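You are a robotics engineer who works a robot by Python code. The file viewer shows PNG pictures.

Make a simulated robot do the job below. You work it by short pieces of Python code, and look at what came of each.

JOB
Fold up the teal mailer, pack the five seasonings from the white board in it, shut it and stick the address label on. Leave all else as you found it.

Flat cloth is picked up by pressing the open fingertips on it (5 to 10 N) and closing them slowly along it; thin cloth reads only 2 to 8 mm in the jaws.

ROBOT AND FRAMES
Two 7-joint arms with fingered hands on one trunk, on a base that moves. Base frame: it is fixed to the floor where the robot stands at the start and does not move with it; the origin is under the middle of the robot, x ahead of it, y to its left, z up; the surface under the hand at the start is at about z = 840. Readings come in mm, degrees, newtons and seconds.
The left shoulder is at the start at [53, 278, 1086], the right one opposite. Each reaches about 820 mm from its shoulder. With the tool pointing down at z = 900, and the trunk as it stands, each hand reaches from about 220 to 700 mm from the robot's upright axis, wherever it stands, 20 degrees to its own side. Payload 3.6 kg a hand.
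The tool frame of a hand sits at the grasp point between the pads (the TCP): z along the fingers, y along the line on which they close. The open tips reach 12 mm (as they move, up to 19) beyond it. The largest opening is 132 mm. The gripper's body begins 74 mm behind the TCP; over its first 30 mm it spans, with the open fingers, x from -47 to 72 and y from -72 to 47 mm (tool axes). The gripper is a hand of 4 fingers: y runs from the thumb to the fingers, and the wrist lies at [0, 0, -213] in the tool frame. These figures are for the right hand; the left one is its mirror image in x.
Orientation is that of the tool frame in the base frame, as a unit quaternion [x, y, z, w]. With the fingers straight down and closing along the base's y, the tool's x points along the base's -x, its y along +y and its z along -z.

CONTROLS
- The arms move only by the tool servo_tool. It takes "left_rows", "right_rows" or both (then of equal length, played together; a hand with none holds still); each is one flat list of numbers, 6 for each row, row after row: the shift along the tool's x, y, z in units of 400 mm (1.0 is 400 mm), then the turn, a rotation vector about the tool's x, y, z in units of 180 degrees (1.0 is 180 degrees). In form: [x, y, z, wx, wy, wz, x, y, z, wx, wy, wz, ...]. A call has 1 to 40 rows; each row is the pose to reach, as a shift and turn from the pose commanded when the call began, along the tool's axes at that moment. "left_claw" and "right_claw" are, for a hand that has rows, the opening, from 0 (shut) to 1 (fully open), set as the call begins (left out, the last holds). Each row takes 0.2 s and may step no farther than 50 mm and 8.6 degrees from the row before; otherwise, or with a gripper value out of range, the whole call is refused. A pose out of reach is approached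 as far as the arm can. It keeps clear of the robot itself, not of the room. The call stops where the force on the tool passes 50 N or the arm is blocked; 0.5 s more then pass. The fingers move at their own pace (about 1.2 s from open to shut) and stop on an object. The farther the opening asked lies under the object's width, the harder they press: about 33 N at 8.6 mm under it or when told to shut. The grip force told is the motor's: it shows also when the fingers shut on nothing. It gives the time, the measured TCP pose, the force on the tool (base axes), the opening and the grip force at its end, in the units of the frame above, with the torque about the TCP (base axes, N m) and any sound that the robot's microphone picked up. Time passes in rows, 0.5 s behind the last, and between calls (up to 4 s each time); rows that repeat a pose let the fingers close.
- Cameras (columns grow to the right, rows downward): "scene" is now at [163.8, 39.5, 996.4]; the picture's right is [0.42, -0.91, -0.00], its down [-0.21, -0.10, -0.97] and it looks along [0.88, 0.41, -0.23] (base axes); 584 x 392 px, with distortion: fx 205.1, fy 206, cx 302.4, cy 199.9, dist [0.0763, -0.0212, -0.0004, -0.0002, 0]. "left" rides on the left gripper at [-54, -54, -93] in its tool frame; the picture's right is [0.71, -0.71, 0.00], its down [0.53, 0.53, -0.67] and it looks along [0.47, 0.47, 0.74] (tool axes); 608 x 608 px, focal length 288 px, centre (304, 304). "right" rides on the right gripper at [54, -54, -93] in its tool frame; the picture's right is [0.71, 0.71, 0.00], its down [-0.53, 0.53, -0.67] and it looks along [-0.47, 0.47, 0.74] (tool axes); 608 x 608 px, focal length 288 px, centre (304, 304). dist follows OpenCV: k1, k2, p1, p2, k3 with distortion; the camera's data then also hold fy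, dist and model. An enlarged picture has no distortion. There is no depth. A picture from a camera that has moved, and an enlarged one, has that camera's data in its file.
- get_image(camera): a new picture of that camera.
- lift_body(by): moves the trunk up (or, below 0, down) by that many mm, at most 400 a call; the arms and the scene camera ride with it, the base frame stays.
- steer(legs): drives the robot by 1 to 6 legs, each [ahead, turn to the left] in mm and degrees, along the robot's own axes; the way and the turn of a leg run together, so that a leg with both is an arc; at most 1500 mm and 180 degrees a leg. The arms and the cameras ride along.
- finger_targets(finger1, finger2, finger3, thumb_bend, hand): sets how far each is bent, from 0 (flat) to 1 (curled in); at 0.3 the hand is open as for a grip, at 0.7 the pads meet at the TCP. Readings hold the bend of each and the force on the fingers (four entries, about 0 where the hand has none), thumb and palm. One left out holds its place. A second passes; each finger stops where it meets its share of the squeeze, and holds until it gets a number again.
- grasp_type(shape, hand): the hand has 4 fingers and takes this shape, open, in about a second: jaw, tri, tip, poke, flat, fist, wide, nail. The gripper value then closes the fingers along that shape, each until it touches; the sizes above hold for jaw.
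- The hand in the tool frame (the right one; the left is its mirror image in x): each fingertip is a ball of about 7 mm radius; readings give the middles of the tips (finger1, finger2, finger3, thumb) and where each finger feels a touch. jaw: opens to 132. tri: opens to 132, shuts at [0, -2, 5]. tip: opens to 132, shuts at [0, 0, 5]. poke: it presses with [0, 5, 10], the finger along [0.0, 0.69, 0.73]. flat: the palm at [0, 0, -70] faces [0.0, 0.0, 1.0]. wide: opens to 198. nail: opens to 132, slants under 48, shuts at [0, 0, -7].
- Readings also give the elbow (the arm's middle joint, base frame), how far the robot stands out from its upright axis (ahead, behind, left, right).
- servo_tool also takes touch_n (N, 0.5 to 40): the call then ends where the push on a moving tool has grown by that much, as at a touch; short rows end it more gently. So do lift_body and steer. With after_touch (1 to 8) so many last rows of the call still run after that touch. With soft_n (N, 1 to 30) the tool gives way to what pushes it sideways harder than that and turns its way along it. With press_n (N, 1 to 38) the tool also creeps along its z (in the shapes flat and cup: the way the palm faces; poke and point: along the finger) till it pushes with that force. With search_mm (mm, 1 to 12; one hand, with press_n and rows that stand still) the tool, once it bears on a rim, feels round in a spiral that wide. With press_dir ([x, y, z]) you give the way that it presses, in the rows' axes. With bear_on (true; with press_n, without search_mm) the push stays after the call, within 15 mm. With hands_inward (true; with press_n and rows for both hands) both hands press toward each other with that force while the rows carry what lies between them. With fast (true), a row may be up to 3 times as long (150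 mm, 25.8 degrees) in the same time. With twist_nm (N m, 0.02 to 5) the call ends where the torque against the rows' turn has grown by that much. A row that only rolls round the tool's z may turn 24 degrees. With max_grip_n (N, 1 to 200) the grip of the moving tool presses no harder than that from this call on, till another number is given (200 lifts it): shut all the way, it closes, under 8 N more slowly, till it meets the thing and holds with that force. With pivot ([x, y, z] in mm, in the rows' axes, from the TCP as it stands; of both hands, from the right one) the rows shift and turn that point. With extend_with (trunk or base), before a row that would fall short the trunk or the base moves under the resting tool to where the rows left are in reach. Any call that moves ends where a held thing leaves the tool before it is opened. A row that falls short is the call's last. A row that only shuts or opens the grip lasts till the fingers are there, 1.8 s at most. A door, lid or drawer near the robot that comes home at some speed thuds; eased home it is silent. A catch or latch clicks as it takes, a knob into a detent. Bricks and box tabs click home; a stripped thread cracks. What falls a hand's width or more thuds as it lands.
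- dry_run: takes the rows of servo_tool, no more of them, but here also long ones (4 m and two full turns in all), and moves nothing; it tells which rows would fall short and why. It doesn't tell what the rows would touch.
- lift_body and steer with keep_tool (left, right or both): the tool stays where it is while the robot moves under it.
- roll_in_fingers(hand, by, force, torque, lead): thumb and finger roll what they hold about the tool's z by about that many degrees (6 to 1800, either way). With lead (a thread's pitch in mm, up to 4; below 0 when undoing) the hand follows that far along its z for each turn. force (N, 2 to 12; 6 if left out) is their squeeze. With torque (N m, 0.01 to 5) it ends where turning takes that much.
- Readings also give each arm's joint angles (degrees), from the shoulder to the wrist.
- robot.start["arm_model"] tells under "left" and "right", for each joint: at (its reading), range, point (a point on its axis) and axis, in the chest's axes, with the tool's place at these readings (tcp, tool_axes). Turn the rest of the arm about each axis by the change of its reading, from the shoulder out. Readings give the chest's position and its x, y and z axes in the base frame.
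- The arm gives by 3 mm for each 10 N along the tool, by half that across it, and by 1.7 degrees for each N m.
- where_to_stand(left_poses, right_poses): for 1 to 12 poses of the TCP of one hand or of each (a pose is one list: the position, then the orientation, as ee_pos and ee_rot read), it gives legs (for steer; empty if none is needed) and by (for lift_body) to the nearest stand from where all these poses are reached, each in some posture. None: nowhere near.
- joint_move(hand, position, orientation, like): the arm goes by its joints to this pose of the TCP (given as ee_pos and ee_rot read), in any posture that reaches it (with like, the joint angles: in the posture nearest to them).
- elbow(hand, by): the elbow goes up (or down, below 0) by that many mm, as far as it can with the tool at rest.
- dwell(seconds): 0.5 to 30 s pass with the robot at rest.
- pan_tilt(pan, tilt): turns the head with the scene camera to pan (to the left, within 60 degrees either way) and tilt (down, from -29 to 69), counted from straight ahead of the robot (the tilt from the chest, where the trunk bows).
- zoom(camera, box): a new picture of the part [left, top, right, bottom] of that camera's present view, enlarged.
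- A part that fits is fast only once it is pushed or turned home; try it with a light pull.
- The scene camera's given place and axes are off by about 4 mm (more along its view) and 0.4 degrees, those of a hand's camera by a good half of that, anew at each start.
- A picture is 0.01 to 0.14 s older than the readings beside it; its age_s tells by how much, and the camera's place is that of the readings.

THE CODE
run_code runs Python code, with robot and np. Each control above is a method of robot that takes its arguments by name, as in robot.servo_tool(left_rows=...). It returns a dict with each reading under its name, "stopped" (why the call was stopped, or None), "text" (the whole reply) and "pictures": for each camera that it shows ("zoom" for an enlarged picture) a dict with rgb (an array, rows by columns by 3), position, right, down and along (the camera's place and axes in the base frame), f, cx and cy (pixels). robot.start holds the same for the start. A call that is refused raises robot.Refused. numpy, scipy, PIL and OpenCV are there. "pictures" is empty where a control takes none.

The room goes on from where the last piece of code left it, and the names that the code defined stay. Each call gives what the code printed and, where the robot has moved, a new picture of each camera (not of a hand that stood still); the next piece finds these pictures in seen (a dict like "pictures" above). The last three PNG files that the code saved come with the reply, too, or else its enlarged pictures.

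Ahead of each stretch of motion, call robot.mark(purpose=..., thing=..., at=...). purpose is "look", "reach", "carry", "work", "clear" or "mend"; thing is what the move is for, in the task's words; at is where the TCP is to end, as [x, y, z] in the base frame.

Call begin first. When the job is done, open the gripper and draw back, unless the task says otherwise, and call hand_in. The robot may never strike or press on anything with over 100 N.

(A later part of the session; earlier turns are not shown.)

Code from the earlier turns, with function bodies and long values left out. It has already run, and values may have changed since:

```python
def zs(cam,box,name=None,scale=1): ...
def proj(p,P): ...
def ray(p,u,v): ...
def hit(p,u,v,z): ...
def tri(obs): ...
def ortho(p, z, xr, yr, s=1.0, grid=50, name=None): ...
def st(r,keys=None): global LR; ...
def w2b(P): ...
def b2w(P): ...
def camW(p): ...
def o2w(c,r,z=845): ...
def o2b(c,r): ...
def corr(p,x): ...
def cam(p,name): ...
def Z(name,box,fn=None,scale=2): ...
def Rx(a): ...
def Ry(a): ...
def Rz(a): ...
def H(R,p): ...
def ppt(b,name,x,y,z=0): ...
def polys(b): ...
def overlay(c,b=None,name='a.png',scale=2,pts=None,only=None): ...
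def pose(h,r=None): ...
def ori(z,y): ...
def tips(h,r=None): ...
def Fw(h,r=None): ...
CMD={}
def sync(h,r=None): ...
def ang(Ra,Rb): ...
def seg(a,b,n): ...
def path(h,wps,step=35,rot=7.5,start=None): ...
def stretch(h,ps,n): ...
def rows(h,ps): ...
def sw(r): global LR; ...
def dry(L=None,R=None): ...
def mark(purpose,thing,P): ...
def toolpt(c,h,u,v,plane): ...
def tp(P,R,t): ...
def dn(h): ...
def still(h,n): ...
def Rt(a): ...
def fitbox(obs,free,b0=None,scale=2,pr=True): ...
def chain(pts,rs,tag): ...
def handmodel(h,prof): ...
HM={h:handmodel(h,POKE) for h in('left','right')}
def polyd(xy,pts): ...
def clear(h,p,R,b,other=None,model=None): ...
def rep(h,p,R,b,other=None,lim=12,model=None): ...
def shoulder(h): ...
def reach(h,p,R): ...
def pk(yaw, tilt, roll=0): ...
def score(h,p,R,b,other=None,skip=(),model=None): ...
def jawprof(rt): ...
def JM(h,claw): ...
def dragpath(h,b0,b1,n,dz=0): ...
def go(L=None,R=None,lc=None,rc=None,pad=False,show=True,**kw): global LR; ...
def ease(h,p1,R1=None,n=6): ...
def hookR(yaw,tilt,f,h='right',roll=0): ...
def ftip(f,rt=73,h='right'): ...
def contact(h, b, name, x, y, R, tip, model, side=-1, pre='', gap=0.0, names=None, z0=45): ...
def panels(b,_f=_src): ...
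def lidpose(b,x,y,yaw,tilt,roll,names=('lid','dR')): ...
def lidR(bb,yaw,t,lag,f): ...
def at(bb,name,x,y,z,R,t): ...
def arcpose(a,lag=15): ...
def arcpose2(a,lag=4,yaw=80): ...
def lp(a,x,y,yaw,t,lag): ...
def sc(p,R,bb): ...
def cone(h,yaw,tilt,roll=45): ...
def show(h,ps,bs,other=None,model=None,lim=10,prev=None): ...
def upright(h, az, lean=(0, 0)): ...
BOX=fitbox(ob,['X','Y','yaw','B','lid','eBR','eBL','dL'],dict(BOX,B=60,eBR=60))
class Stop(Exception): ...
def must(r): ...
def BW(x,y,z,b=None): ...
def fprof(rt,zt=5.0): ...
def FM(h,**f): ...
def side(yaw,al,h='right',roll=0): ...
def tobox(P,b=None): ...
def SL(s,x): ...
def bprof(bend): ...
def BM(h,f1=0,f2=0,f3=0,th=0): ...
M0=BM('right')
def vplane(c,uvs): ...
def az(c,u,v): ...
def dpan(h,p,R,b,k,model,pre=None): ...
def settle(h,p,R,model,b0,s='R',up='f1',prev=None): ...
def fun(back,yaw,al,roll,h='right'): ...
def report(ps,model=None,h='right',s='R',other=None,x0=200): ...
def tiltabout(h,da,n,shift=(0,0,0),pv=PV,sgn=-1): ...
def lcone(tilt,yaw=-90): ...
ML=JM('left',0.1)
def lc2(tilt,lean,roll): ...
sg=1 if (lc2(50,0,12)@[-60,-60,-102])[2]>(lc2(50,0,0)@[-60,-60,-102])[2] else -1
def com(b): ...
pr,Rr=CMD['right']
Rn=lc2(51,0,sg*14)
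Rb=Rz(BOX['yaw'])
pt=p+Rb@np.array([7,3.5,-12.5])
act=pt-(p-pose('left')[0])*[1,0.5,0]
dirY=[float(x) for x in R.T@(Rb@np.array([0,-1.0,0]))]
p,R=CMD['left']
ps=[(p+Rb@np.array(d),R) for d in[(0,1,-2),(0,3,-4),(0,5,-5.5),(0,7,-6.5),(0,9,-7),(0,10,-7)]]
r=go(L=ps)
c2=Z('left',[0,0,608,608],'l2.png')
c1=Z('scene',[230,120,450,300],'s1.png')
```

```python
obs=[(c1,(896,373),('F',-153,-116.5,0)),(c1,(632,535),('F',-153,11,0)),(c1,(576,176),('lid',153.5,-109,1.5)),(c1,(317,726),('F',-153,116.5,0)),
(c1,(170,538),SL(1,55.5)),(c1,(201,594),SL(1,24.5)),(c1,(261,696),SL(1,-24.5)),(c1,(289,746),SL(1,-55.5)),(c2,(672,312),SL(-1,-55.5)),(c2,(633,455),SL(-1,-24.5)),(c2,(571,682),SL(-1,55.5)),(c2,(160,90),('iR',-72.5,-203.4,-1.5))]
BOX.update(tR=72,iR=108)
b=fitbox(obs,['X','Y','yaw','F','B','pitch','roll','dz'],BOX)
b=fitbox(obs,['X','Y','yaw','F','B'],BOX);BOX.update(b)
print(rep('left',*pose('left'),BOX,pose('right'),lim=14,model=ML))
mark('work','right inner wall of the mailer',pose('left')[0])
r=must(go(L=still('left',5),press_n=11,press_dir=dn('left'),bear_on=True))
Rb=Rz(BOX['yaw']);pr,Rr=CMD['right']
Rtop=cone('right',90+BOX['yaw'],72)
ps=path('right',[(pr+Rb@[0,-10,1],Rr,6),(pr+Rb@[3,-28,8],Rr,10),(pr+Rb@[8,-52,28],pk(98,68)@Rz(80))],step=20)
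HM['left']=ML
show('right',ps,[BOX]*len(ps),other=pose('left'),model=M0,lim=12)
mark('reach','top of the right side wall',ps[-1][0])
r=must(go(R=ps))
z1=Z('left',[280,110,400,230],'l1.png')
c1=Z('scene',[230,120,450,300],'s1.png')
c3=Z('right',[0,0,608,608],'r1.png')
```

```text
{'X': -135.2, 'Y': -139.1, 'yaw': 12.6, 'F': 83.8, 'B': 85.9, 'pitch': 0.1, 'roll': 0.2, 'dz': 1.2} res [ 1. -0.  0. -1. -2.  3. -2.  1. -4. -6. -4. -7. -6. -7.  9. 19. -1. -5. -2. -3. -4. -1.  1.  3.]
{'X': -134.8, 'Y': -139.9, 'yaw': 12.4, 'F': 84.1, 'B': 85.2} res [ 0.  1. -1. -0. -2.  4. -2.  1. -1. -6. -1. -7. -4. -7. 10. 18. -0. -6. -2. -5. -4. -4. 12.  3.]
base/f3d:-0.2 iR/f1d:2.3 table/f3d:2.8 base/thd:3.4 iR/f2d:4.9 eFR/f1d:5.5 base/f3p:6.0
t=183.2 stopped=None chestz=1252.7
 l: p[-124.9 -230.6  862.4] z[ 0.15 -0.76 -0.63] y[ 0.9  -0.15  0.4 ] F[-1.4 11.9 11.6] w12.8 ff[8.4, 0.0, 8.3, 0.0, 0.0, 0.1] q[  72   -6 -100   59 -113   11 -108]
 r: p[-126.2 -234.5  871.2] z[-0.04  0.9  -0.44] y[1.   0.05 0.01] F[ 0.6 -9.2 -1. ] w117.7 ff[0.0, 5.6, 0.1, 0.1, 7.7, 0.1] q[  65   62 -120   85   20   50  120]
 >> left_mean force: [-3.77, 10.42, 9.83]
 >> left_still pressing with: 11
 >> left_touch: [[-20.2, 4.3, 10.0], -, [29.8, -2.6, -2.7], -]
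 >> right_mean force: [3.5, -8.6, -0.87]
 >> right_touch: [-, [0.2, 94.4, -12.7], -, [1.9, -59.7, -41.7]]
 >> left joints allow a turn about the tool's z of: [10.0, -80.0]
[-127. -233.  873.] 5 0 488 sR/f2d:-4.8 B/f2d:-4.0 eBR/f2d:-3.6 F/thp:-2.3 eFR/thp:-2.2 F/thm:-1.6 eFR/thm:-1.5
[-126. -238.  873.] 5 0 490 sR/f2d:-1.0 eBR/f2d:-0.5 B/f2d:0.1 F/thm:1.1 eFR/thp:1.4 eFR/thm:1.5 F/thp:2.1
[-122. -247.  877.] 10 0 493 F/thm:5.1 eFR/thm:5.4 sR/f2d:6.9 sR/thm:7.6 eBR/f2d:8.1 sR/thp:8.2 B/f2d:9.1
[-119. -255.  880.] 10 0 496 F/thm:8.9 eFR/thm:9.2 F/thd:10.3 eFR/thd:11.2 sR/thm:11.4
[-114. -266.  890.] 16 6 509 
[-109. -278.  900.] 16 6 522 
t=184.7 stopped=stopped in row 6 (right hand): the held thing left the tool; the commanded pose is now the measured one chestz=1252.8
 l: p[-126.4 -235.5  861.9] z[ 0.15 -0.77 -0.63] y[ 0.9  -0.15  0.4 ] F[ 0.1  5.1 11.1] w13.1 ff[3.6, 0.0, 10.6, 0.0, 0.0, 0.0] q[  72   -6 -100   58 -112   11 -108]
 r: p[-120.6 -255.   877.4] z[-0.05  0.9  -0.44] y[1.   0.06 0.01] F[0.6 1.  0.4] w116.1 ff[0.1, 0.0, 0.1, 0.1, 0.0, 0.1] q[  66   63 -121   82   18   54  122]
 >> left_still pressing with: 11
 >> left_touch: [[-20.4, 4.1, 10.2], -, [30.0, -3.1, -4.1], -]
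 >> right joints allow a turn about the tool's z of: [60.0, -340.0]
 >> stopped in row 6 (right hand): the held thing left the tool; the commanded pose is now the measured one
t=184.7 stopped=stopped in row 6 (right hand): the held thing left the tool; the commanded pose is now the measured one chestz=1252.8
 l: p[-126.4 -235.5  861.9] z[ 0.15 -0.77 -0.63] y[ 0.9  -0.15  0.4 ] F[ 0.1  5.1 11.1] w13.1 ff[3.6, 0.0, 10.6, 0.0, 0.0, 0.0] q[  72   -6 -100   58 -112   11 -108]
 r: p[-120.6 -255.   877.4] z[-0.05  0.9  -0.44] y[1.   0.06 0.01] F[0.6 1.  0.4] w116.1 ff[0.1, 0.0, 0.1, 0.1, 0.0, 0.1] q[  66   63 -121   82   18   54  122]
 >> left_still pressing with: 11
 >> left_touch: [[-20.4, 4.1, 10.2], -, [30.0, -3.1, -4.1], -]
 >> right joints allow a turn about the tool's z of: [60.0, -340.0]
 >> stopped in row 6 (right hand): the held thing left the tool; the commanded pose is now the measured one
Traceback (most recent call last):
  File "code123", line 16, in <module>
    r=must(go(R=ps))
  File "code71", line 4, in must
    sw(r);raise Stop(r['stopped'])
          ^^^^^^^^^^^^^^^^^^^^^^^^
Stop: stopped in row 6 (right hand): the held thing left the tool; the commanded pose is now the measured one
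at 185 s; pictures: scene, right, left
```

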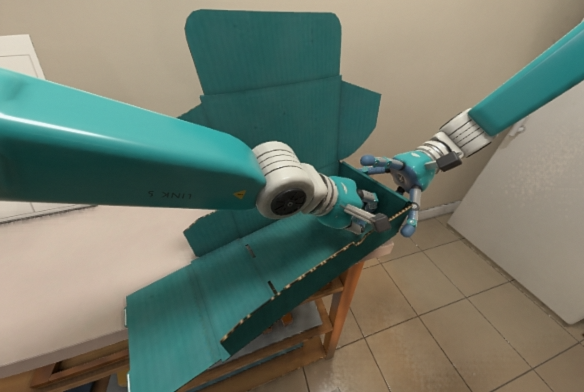

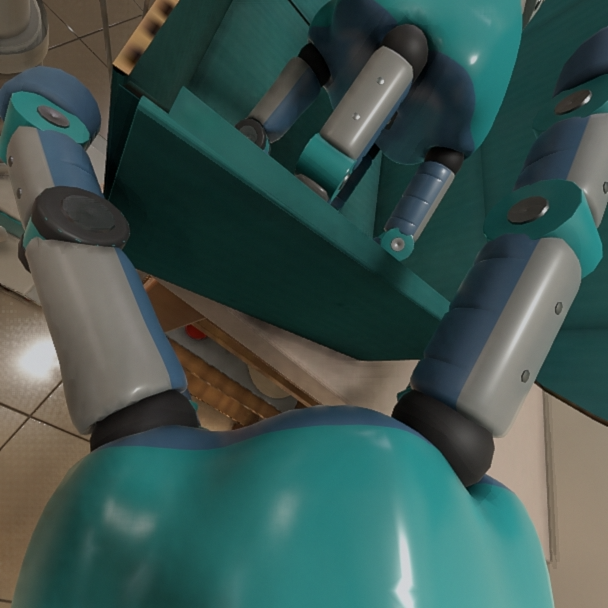

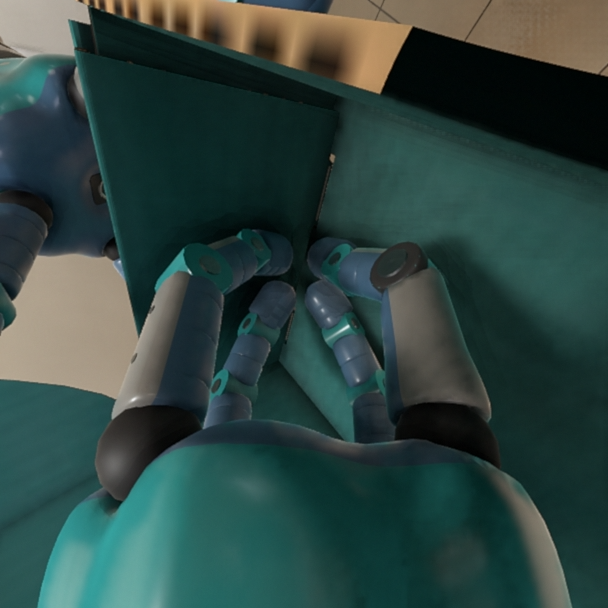

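```python
c1=Z('scene',[230,120,450,300],'s1.png');c2=Z('left',[0,0,608,608],None);c3=Z('right',[0,0,608,608],None)
obs=[(c2,(665,314),SL(-1,-55.5)),(c2,(628,457),SL(-1,-24.5)),(c2,(569,684),SL(-1,55.5)),(c2,(150,100),('iR',-72.5,-203.4,-1.5)),(c3,(724,719),('sR',76.5,-119.3,-1.5)),(c3,(282,200),('sR',-76.5,-197,-1.5)),(c3,(368,174),('iR',-72.5,-203.4,-1.5)),(c3,(224,135),('F',-153,-116.5,-1.5))]
b=fitbox(obs,['X','Y','yaw','F','sR'],BOX);overlay(c1,b,'a.png');overlay(c3,b,'b.png')
```

```text
{'X': -139.4, 'Y': -141.8, 'yaw': 13.0, 'F': 86.5, 'sR': 90.4} res [14. -5. 10. -1.  5.  4. 16. -5. -7. 12. -2. 13.  5. -7. -2.  3.]
at 185 s; pictures: s1.png, a.png, b.png
```

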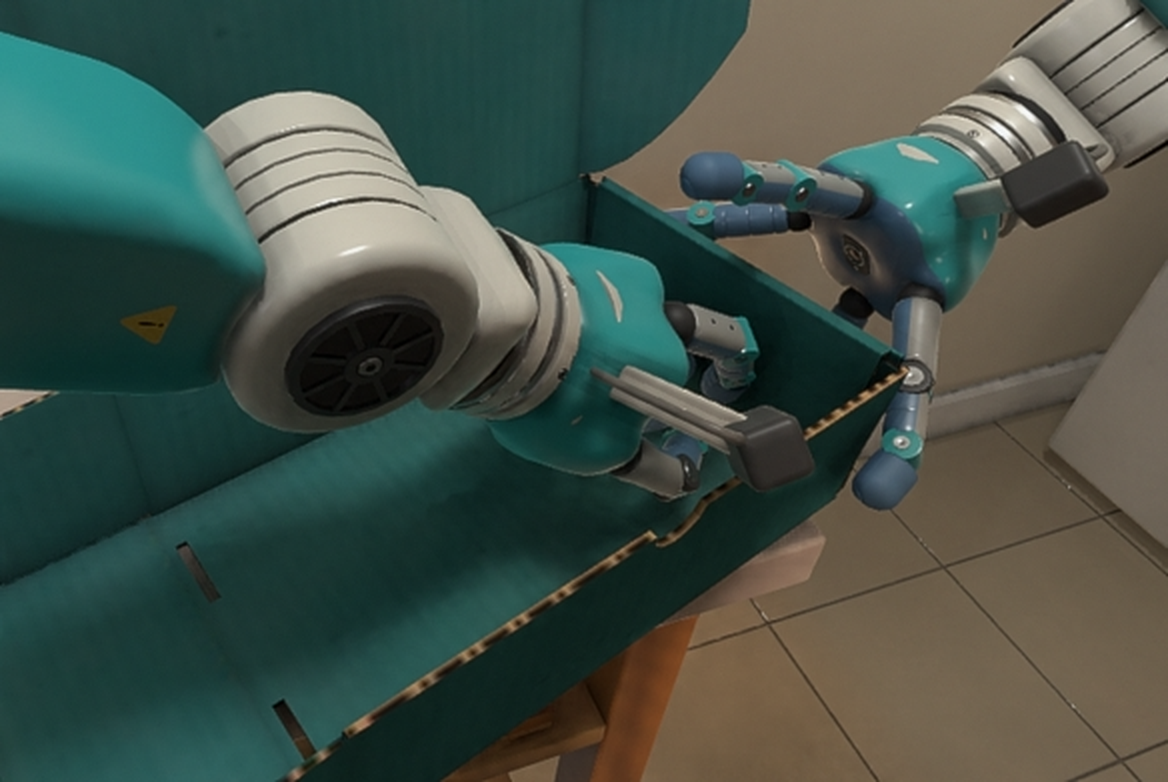

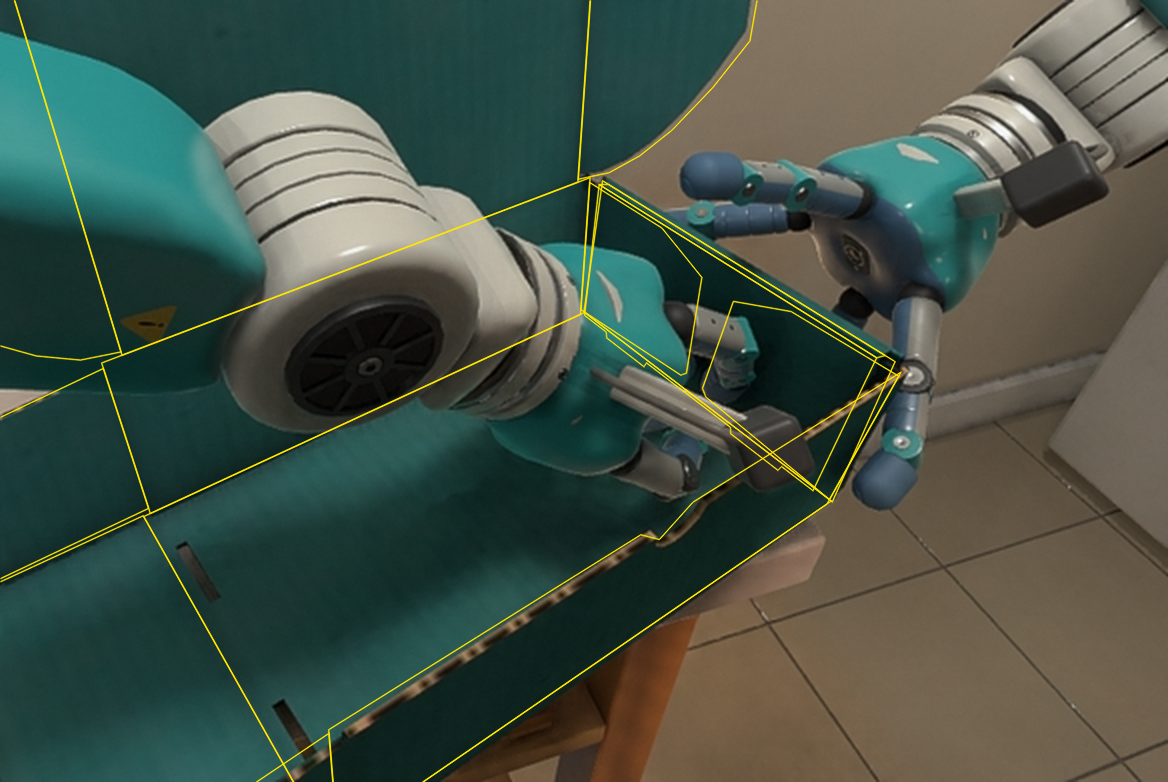

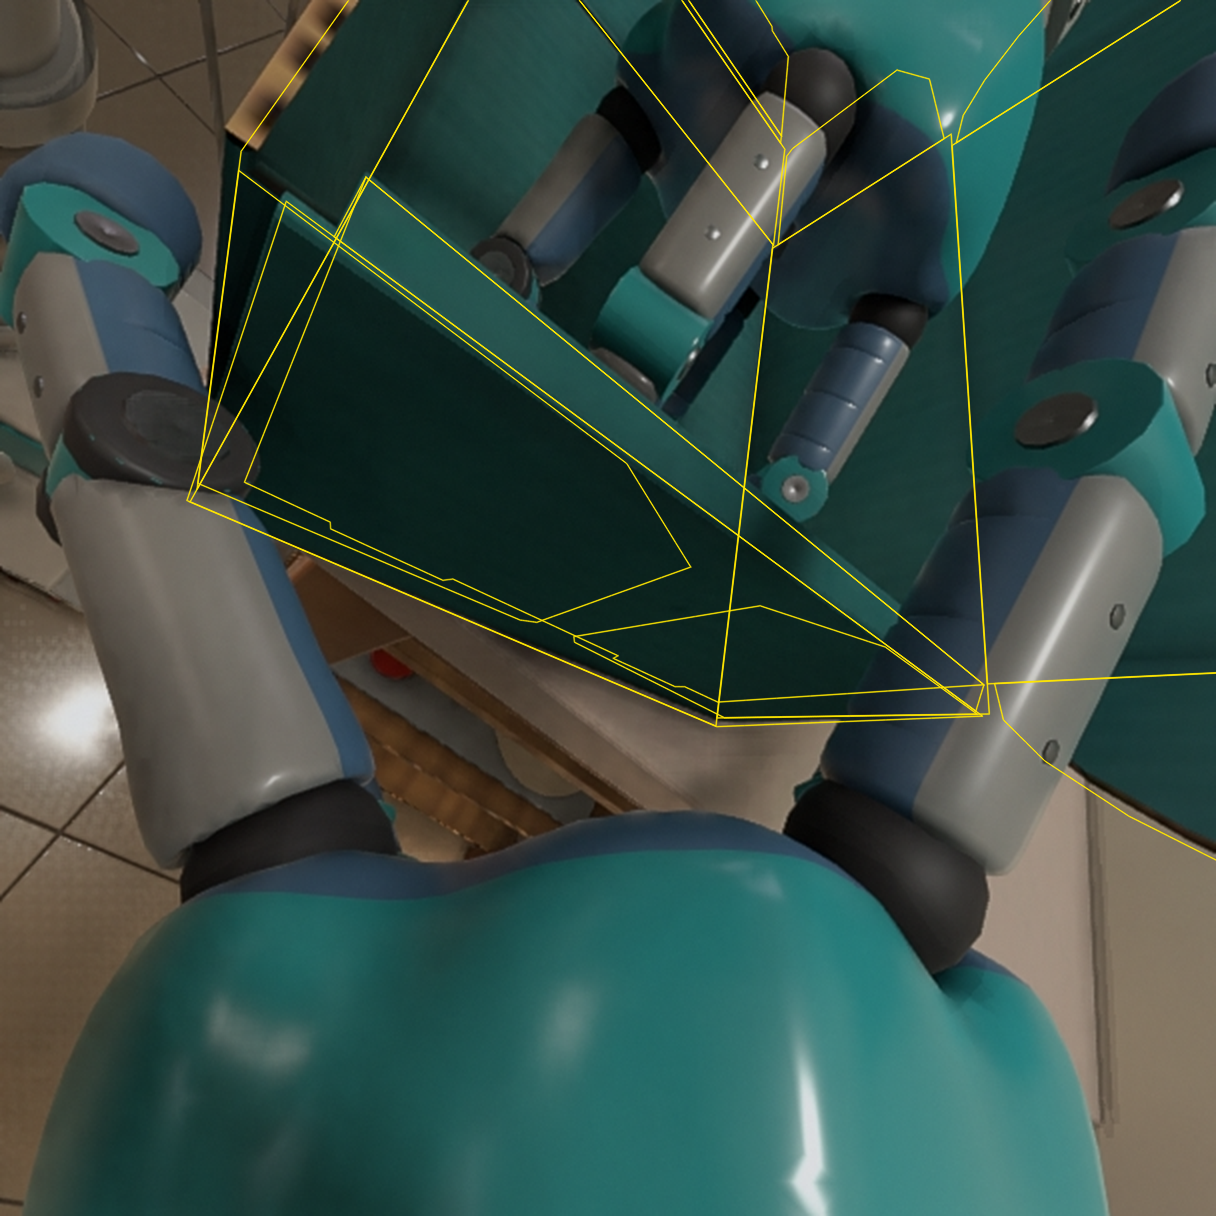

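```python
BOX.update(X=-137.8,Y=-142.6,yaw=13.0,F=85,B=85,sR=90)
Rb=Rz(BOX['yaw']);pr,Rr=CMD['right']
Rtop=cone('right',88+BOX['yaw'],72)
JR=JM('right',0.1)
ptop=tp(BW(2,-113,81.5+7.3+5),Rtop,np.array([0,0,-1.0])+Rtop.T@(Rtop@np.array([-6.5,-6.5,0])))
print(Rtop.round(2),tobox(ptop).round(0),rep('right',ptop,Rtop,BOX,pose('left'),lim=25,model=JR))
ps1=path('right',[(pr+Rb@[2,-26,12],pk(95,66)@Rz(86))],step=14)
ps2=path('right',[(BW(0,-160,78),pk(99,70)@Rz(68)),(BW(2,-140,104),pk(101,72)@Rz(52)),(ptop,Rtop)],step=12,start=ps1[-1])
show('right',ps1,[BOX]*9,other=pose('left'),model=M0,lim=20)
for i,q in enumerate(ps2):
    cl=max(0.1,1.3-(i+1)*0.17);m=JM('right',cl) if cl<=1 else M0
    print(tobox(q[0]).round(0),round(cl,2),rep('right',*q,BOX,pose('left'),lim=14,model=m),'|',rep('right',*q,BOX,pose('left'),lim=8,model=JM('right',min(1,cl+0.35))))
```

```text
[[-0.74  0.65 -0.18]
 [ 0.08  0.35  0.93]
 [ 0.67  0.67 -0.31]] [   2. -109.  102.] tR/f3d:4.7 tR/thd:5.0 iR/f3d:5.2 iR/thd:5.4 sR/f3d:9.0 sR/thd:9.2 tR/thm:10.0
[-118. -263.  881.] 10 2 503 F/thm:12.9 eFR/thm:13.1 F/thd:13.9 eFR/thd:14.1 sR/thm:14.6 sR/thd:15.9
[-115. -272.  885.] 10 2 508 F/thd:19.4 eFR/thd:19.8
[-113. -280.  889.] 10 2 514 
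[  -5. -145.   55.] 1.13  | sR/thd:7.1
[  -3. -150.   63.] 0.96  | 
[  -2. -155.   70.] 0.79 dR/f2d:12.2 | dR/f2d:7.1
[  -0. -160.   78.] 0.62  | dR/f2d:2.4
[   1. -153.   87.] 0.45  | dR/f2d:-4.7 dR/f2m:-0.2
[   1. -147.   95.] 0.28 dR/f2p:7.7 dR/f2m:8.4 | dR/f2m:-2.2 dR/f2p:2.3 dR/f2d:2.9
[   2. -140.  104.] 0.11 dR/f2p:10.0 dR/f2m:10.7 | dR/f2p:-6.3 dR/f2m:-5.6
[   2. -130.  103.] 0.1 tR/f3d:8.3 sR/f3d:8.9 tR/thd:8.9 sR/thd:9.8 dR/f2p:10.6 iR/f3d:11.2 iR/thd:11.4 | dR/f2p:-1.7 dR/f2m:0.6 sR/thd:3.4 tR/thd:4.3 sR/f3d:6.4 tR/f3d:7.9
[   2. -119.  103.] 0.1 tR/f3d:4.2 tR/thd:4.6 iR/f3d:5.3 iR/thd:5.8 sR/f3d:6.8 sR/thd:7.5 dR/f2p:11.1 | sR/thd:-6.6 tR/thd:-5.2 sR/f3d:-4.2 tR/f3d:-2.3 iR/thd:-0.6 eBR/f3d:-0.0 eFR/thd:0.3
[   2. -109.  102.] 0.1 tR/f3d:4.7 tR/thd:5.0 iR/f3d:5.2 iR/thd:5.4 sR/f3d:9.0 sR/thd:9.2 tR/thm:10.0 | iR/f3d:-7.3 tR/f3d:-7.3 tR/thd:-7.3 iR/thd:-7.2 sR/f3d:-7.1 sR/thd:-6.7 eBR/f3d:-2.8
at 185 s; pictures: none, as the robot has not moved
```

```python
ps2=path('right',[(BW(-12,-165,68),pk(98,69)@Rz(72),6),(BW(-10,-156,92),pk(100,71)@Rz(56),7),(BW(-2,-134,106),Rtop,10),(ptop,Rtop,13)],start=ps1[-1])
print(len(ps2),min(dpan('right',*q,BOX,'dR',JM('right',min(1,max(0.1,1.5-(i+1)*0.15)))) for i,q in enumerate(ps2)))
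mark('reach','top of the right side wall',ptop)
must(go(R=ps1,show=False))
r=must(go(R=ps2,rc=0.1))
print(r['right_fingertips'],tobox(tips('right')).round(0))
c1=Z('scene',[280,130,430,260],'s1.png');c2=Z('left',[0,0,608,608],'l1.png')
```

```text
15 12.410274057803331
t=190.0 stopped=None chestz=1252.7
 l: p[-126.9 -235.6  863.1] z[ 0.15 -0.76 -0.63] y[ 0.9  -0.15  0.4 ] F[-0.3  1.9 11. ] w13.3 ff[0.0, 0.0, 10.6, 0.0, 0.0, 0.0] q[  72   -6 -100   58 -113   11 -108]
 r: p[-111.3 -247.6  944.4] z[-0.17  0.94 -0.31] y[0.65 0.34 0.68] F[ 0.4 -0.3  1.4] w13.3 ff[0.1, 0.0, 0.0, 0.1, 0.0, 0.0] q[  64   66 -109   80    7   66   88]
 >> left_still pressing with: 11
 >> left_touch: [-, -, [31.1, -2.7, -2.8], -]
 >> right joints allow a turn about the tool's z of: [100.0, -300.0]
[[5.5, 0.5, 2.4], [-0.6, 6.8, 1.7], [-5.8, -0.3, 2.4], [-0.1, -8.6, 2.5]] [[  -1. -105.  106.]
 [   8. -106.  107.]
 [   6. -107.   98.]
 [  -4. -108.   96.]]
at 190 s; pictures: scene, right, s1.png, l1.png
```

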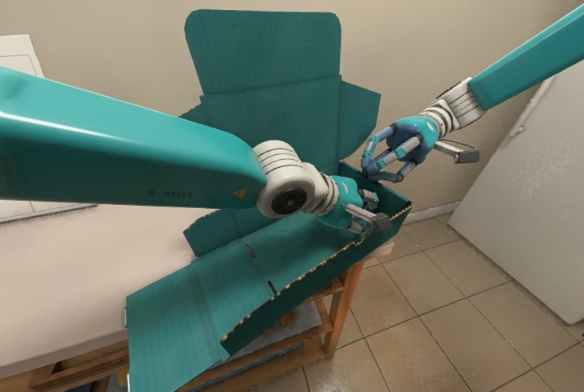

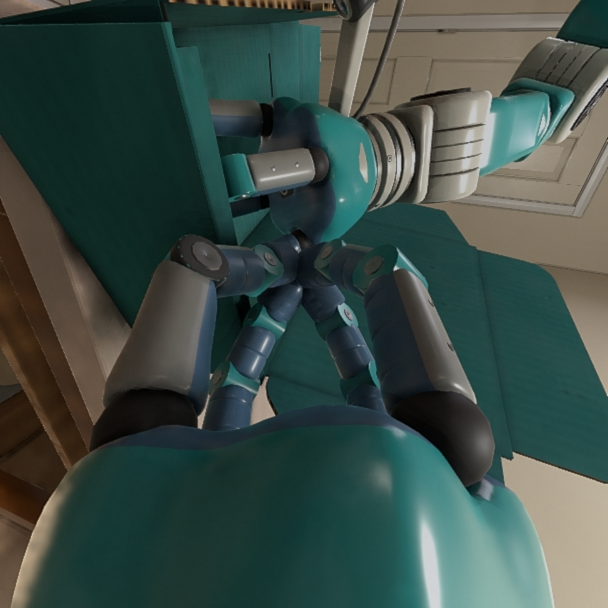

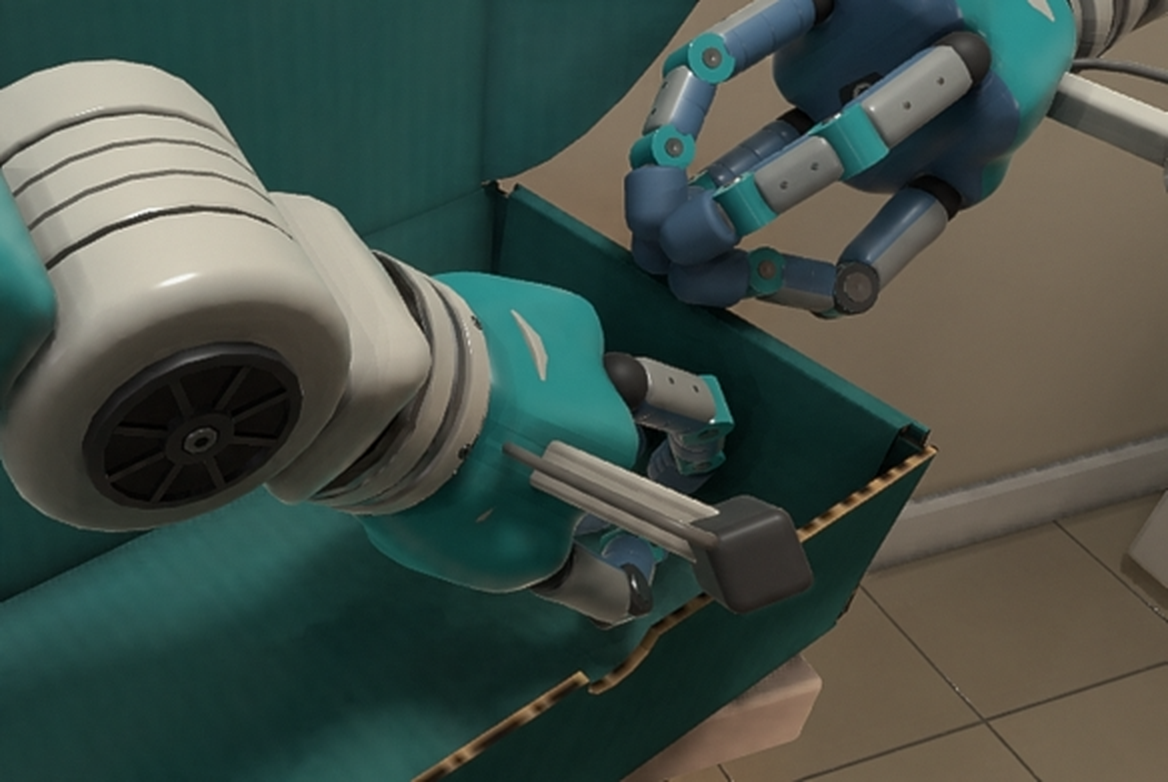

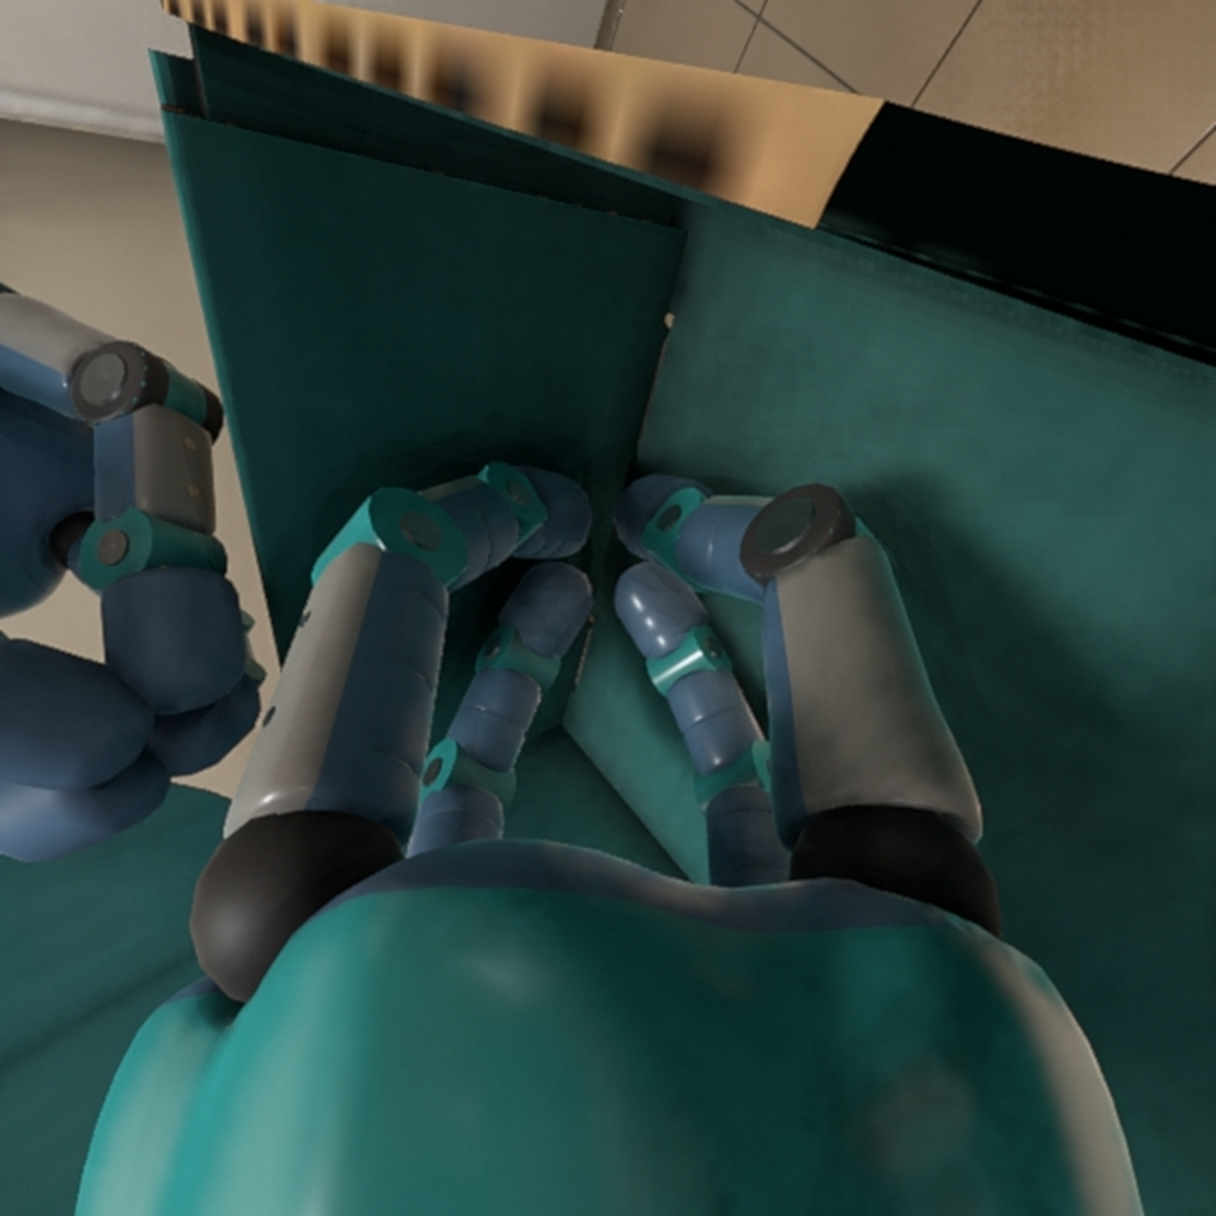

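```python
z1=Z('left',[280,110,400,230],'l1.png')
z2=Z('left',[250,280,340,370],'l2.png')
z3=Z('right',[120,0,280,160],'r1.png')
print(r['right_shape'],r['right_bend'],r['right_gripper_force'])
```

```text
jaw [0.72, 0.71, 0.72, 0.66] 0.1
at 190 s; pictures: l1.png, l2.png, r1.png
```

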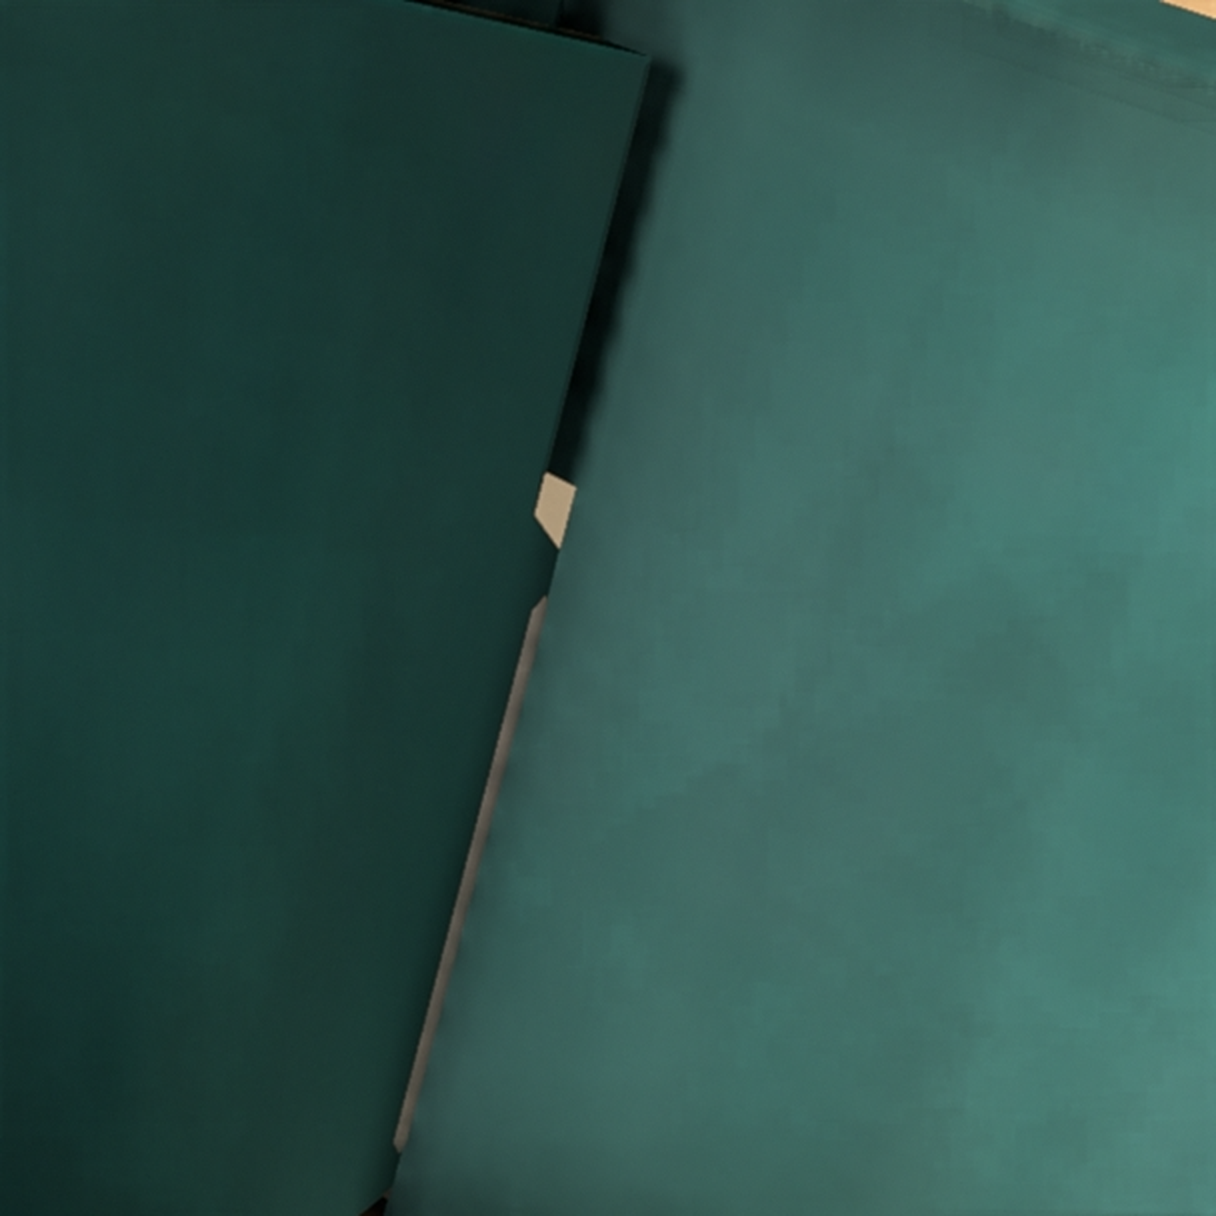

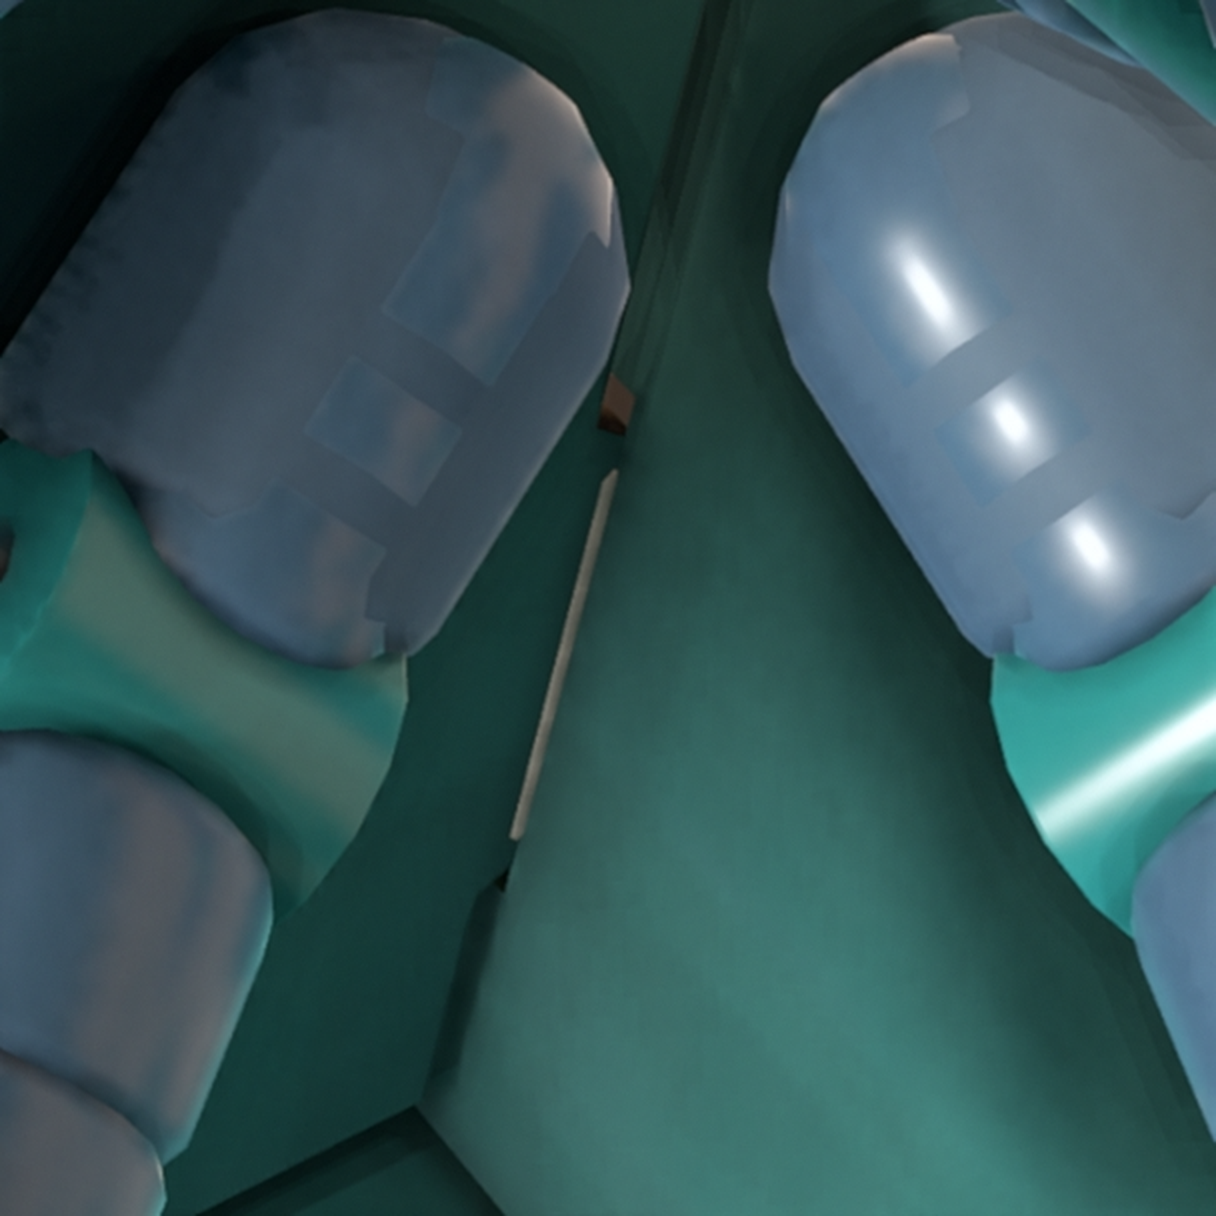

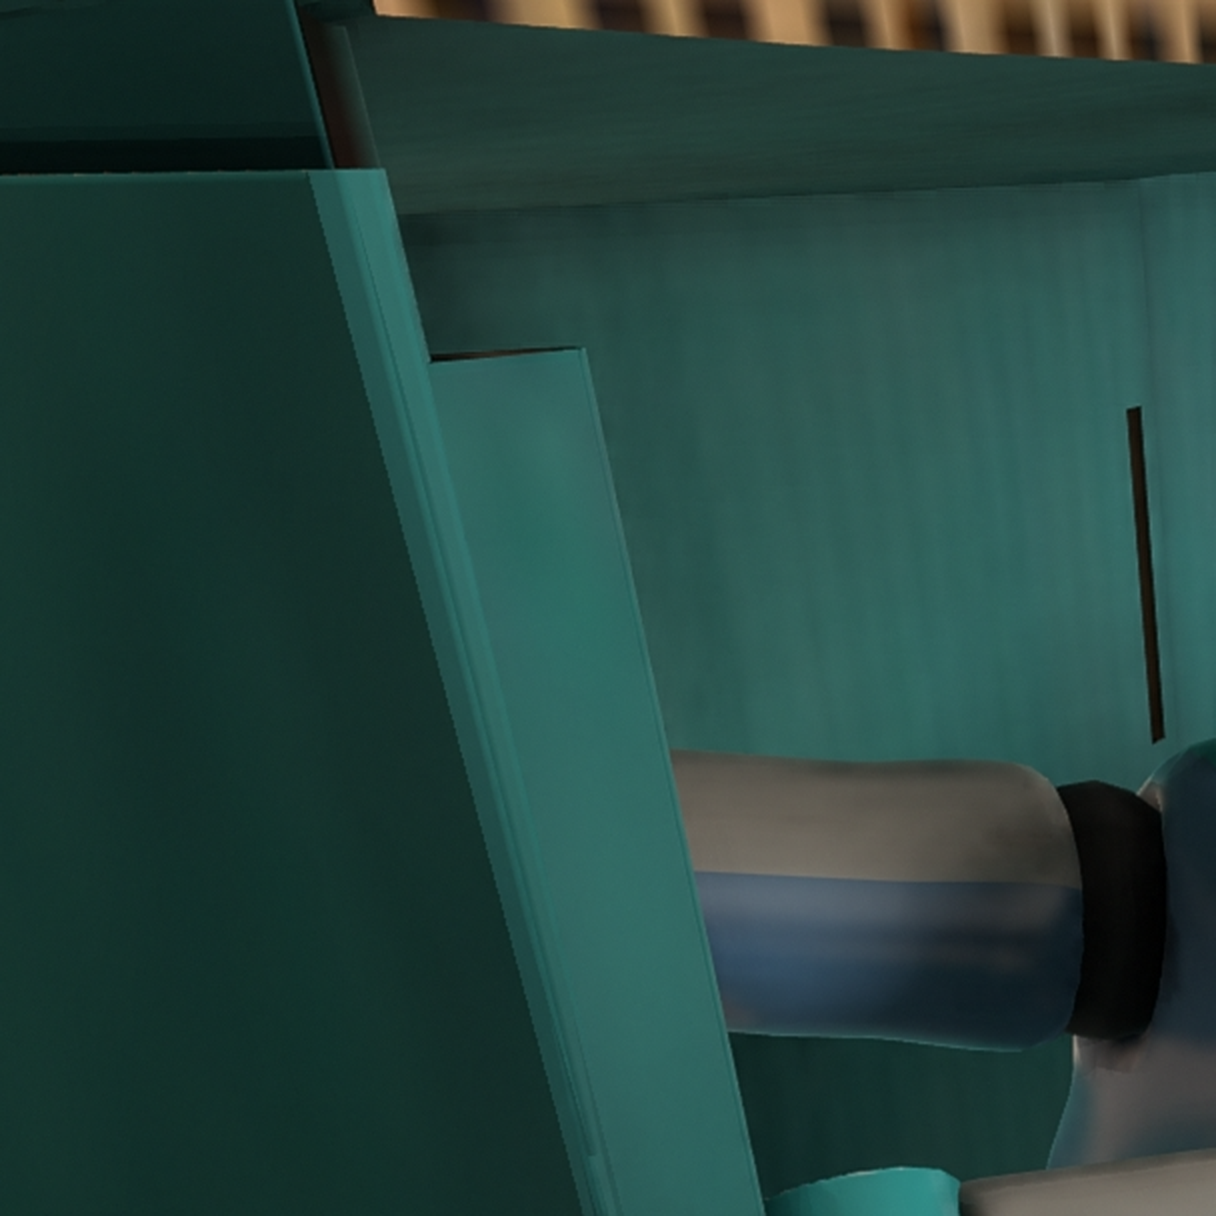

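```python
p,R=CMD['right']
mark('work','top of the right side wall',p-[0,0,12])
ps=[(p+Rb@[0,-1,-3],R),(p+Rb@[0,-2,-5],R)]+[(p+Rb@[0,-2,-5],R)]*7
r=go(R=ps,press_n=20,press_dir=dn('right'))
print(r['right_fingertips'],tobox(tips('right')).round(0))
z1=Z('left',[280,110,400,230],'l1.png')
c1=Z('scene',[280,130,430,260],'s1.png')
```

```text
t=192.3 stopped=None chestz=1253.0
 l: p[-127.1 -235.3  862.9] z[ 0.15 -0.77 -0.63] y[ 0.9  -0.15  0.41] F[ 2.  -0.2 10.9] w13.3 ff[0.0, 0.1, 10.9, 0.0, 0.1, 0.1] q[  72   -6 -100   58 -112   11 -108]
 r: p[-109.3 -250.1  938.7] z[-0.17  0.94 -0.31] y[0.64 0.34 0.68] F[-2.9 -5.2 21.8] w12.6 ff[0.0, 0.0, 14.9, 0.0, 7.5, 0.0] q[  63   65 -108   78    7   67   87]
 >> left_mean force: [2.17, 0.89, 10.35]
 >> left_still pressing with: 11
 >> left_touch: [-, -, [31.7, -2.7, -3.6], -]
 >> right_mean force: [0.23, -2.44, 20.28]
 >> right_touch: [-, -, [-23.5, -2.8, -1.6], [-3.7, -21.0, 0.1]]
 >> right joints allow a turn about the tool's z of: [100.0, -300.0]
 >> heard: click, click
[[12.6, 0.0, 4.9], [-0.1, 12.6, 4.9], [-10.6, -0.1, 3.7], [-0.5, -11.8, 5.1]] [[  -5. -103.  104.]
 [  13. -104.  104.]
 [  11. -110.   89.]
 [  -4. -109.   87.]]
at 192 s; pictures: scene, right, l1.png, s1.png
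```

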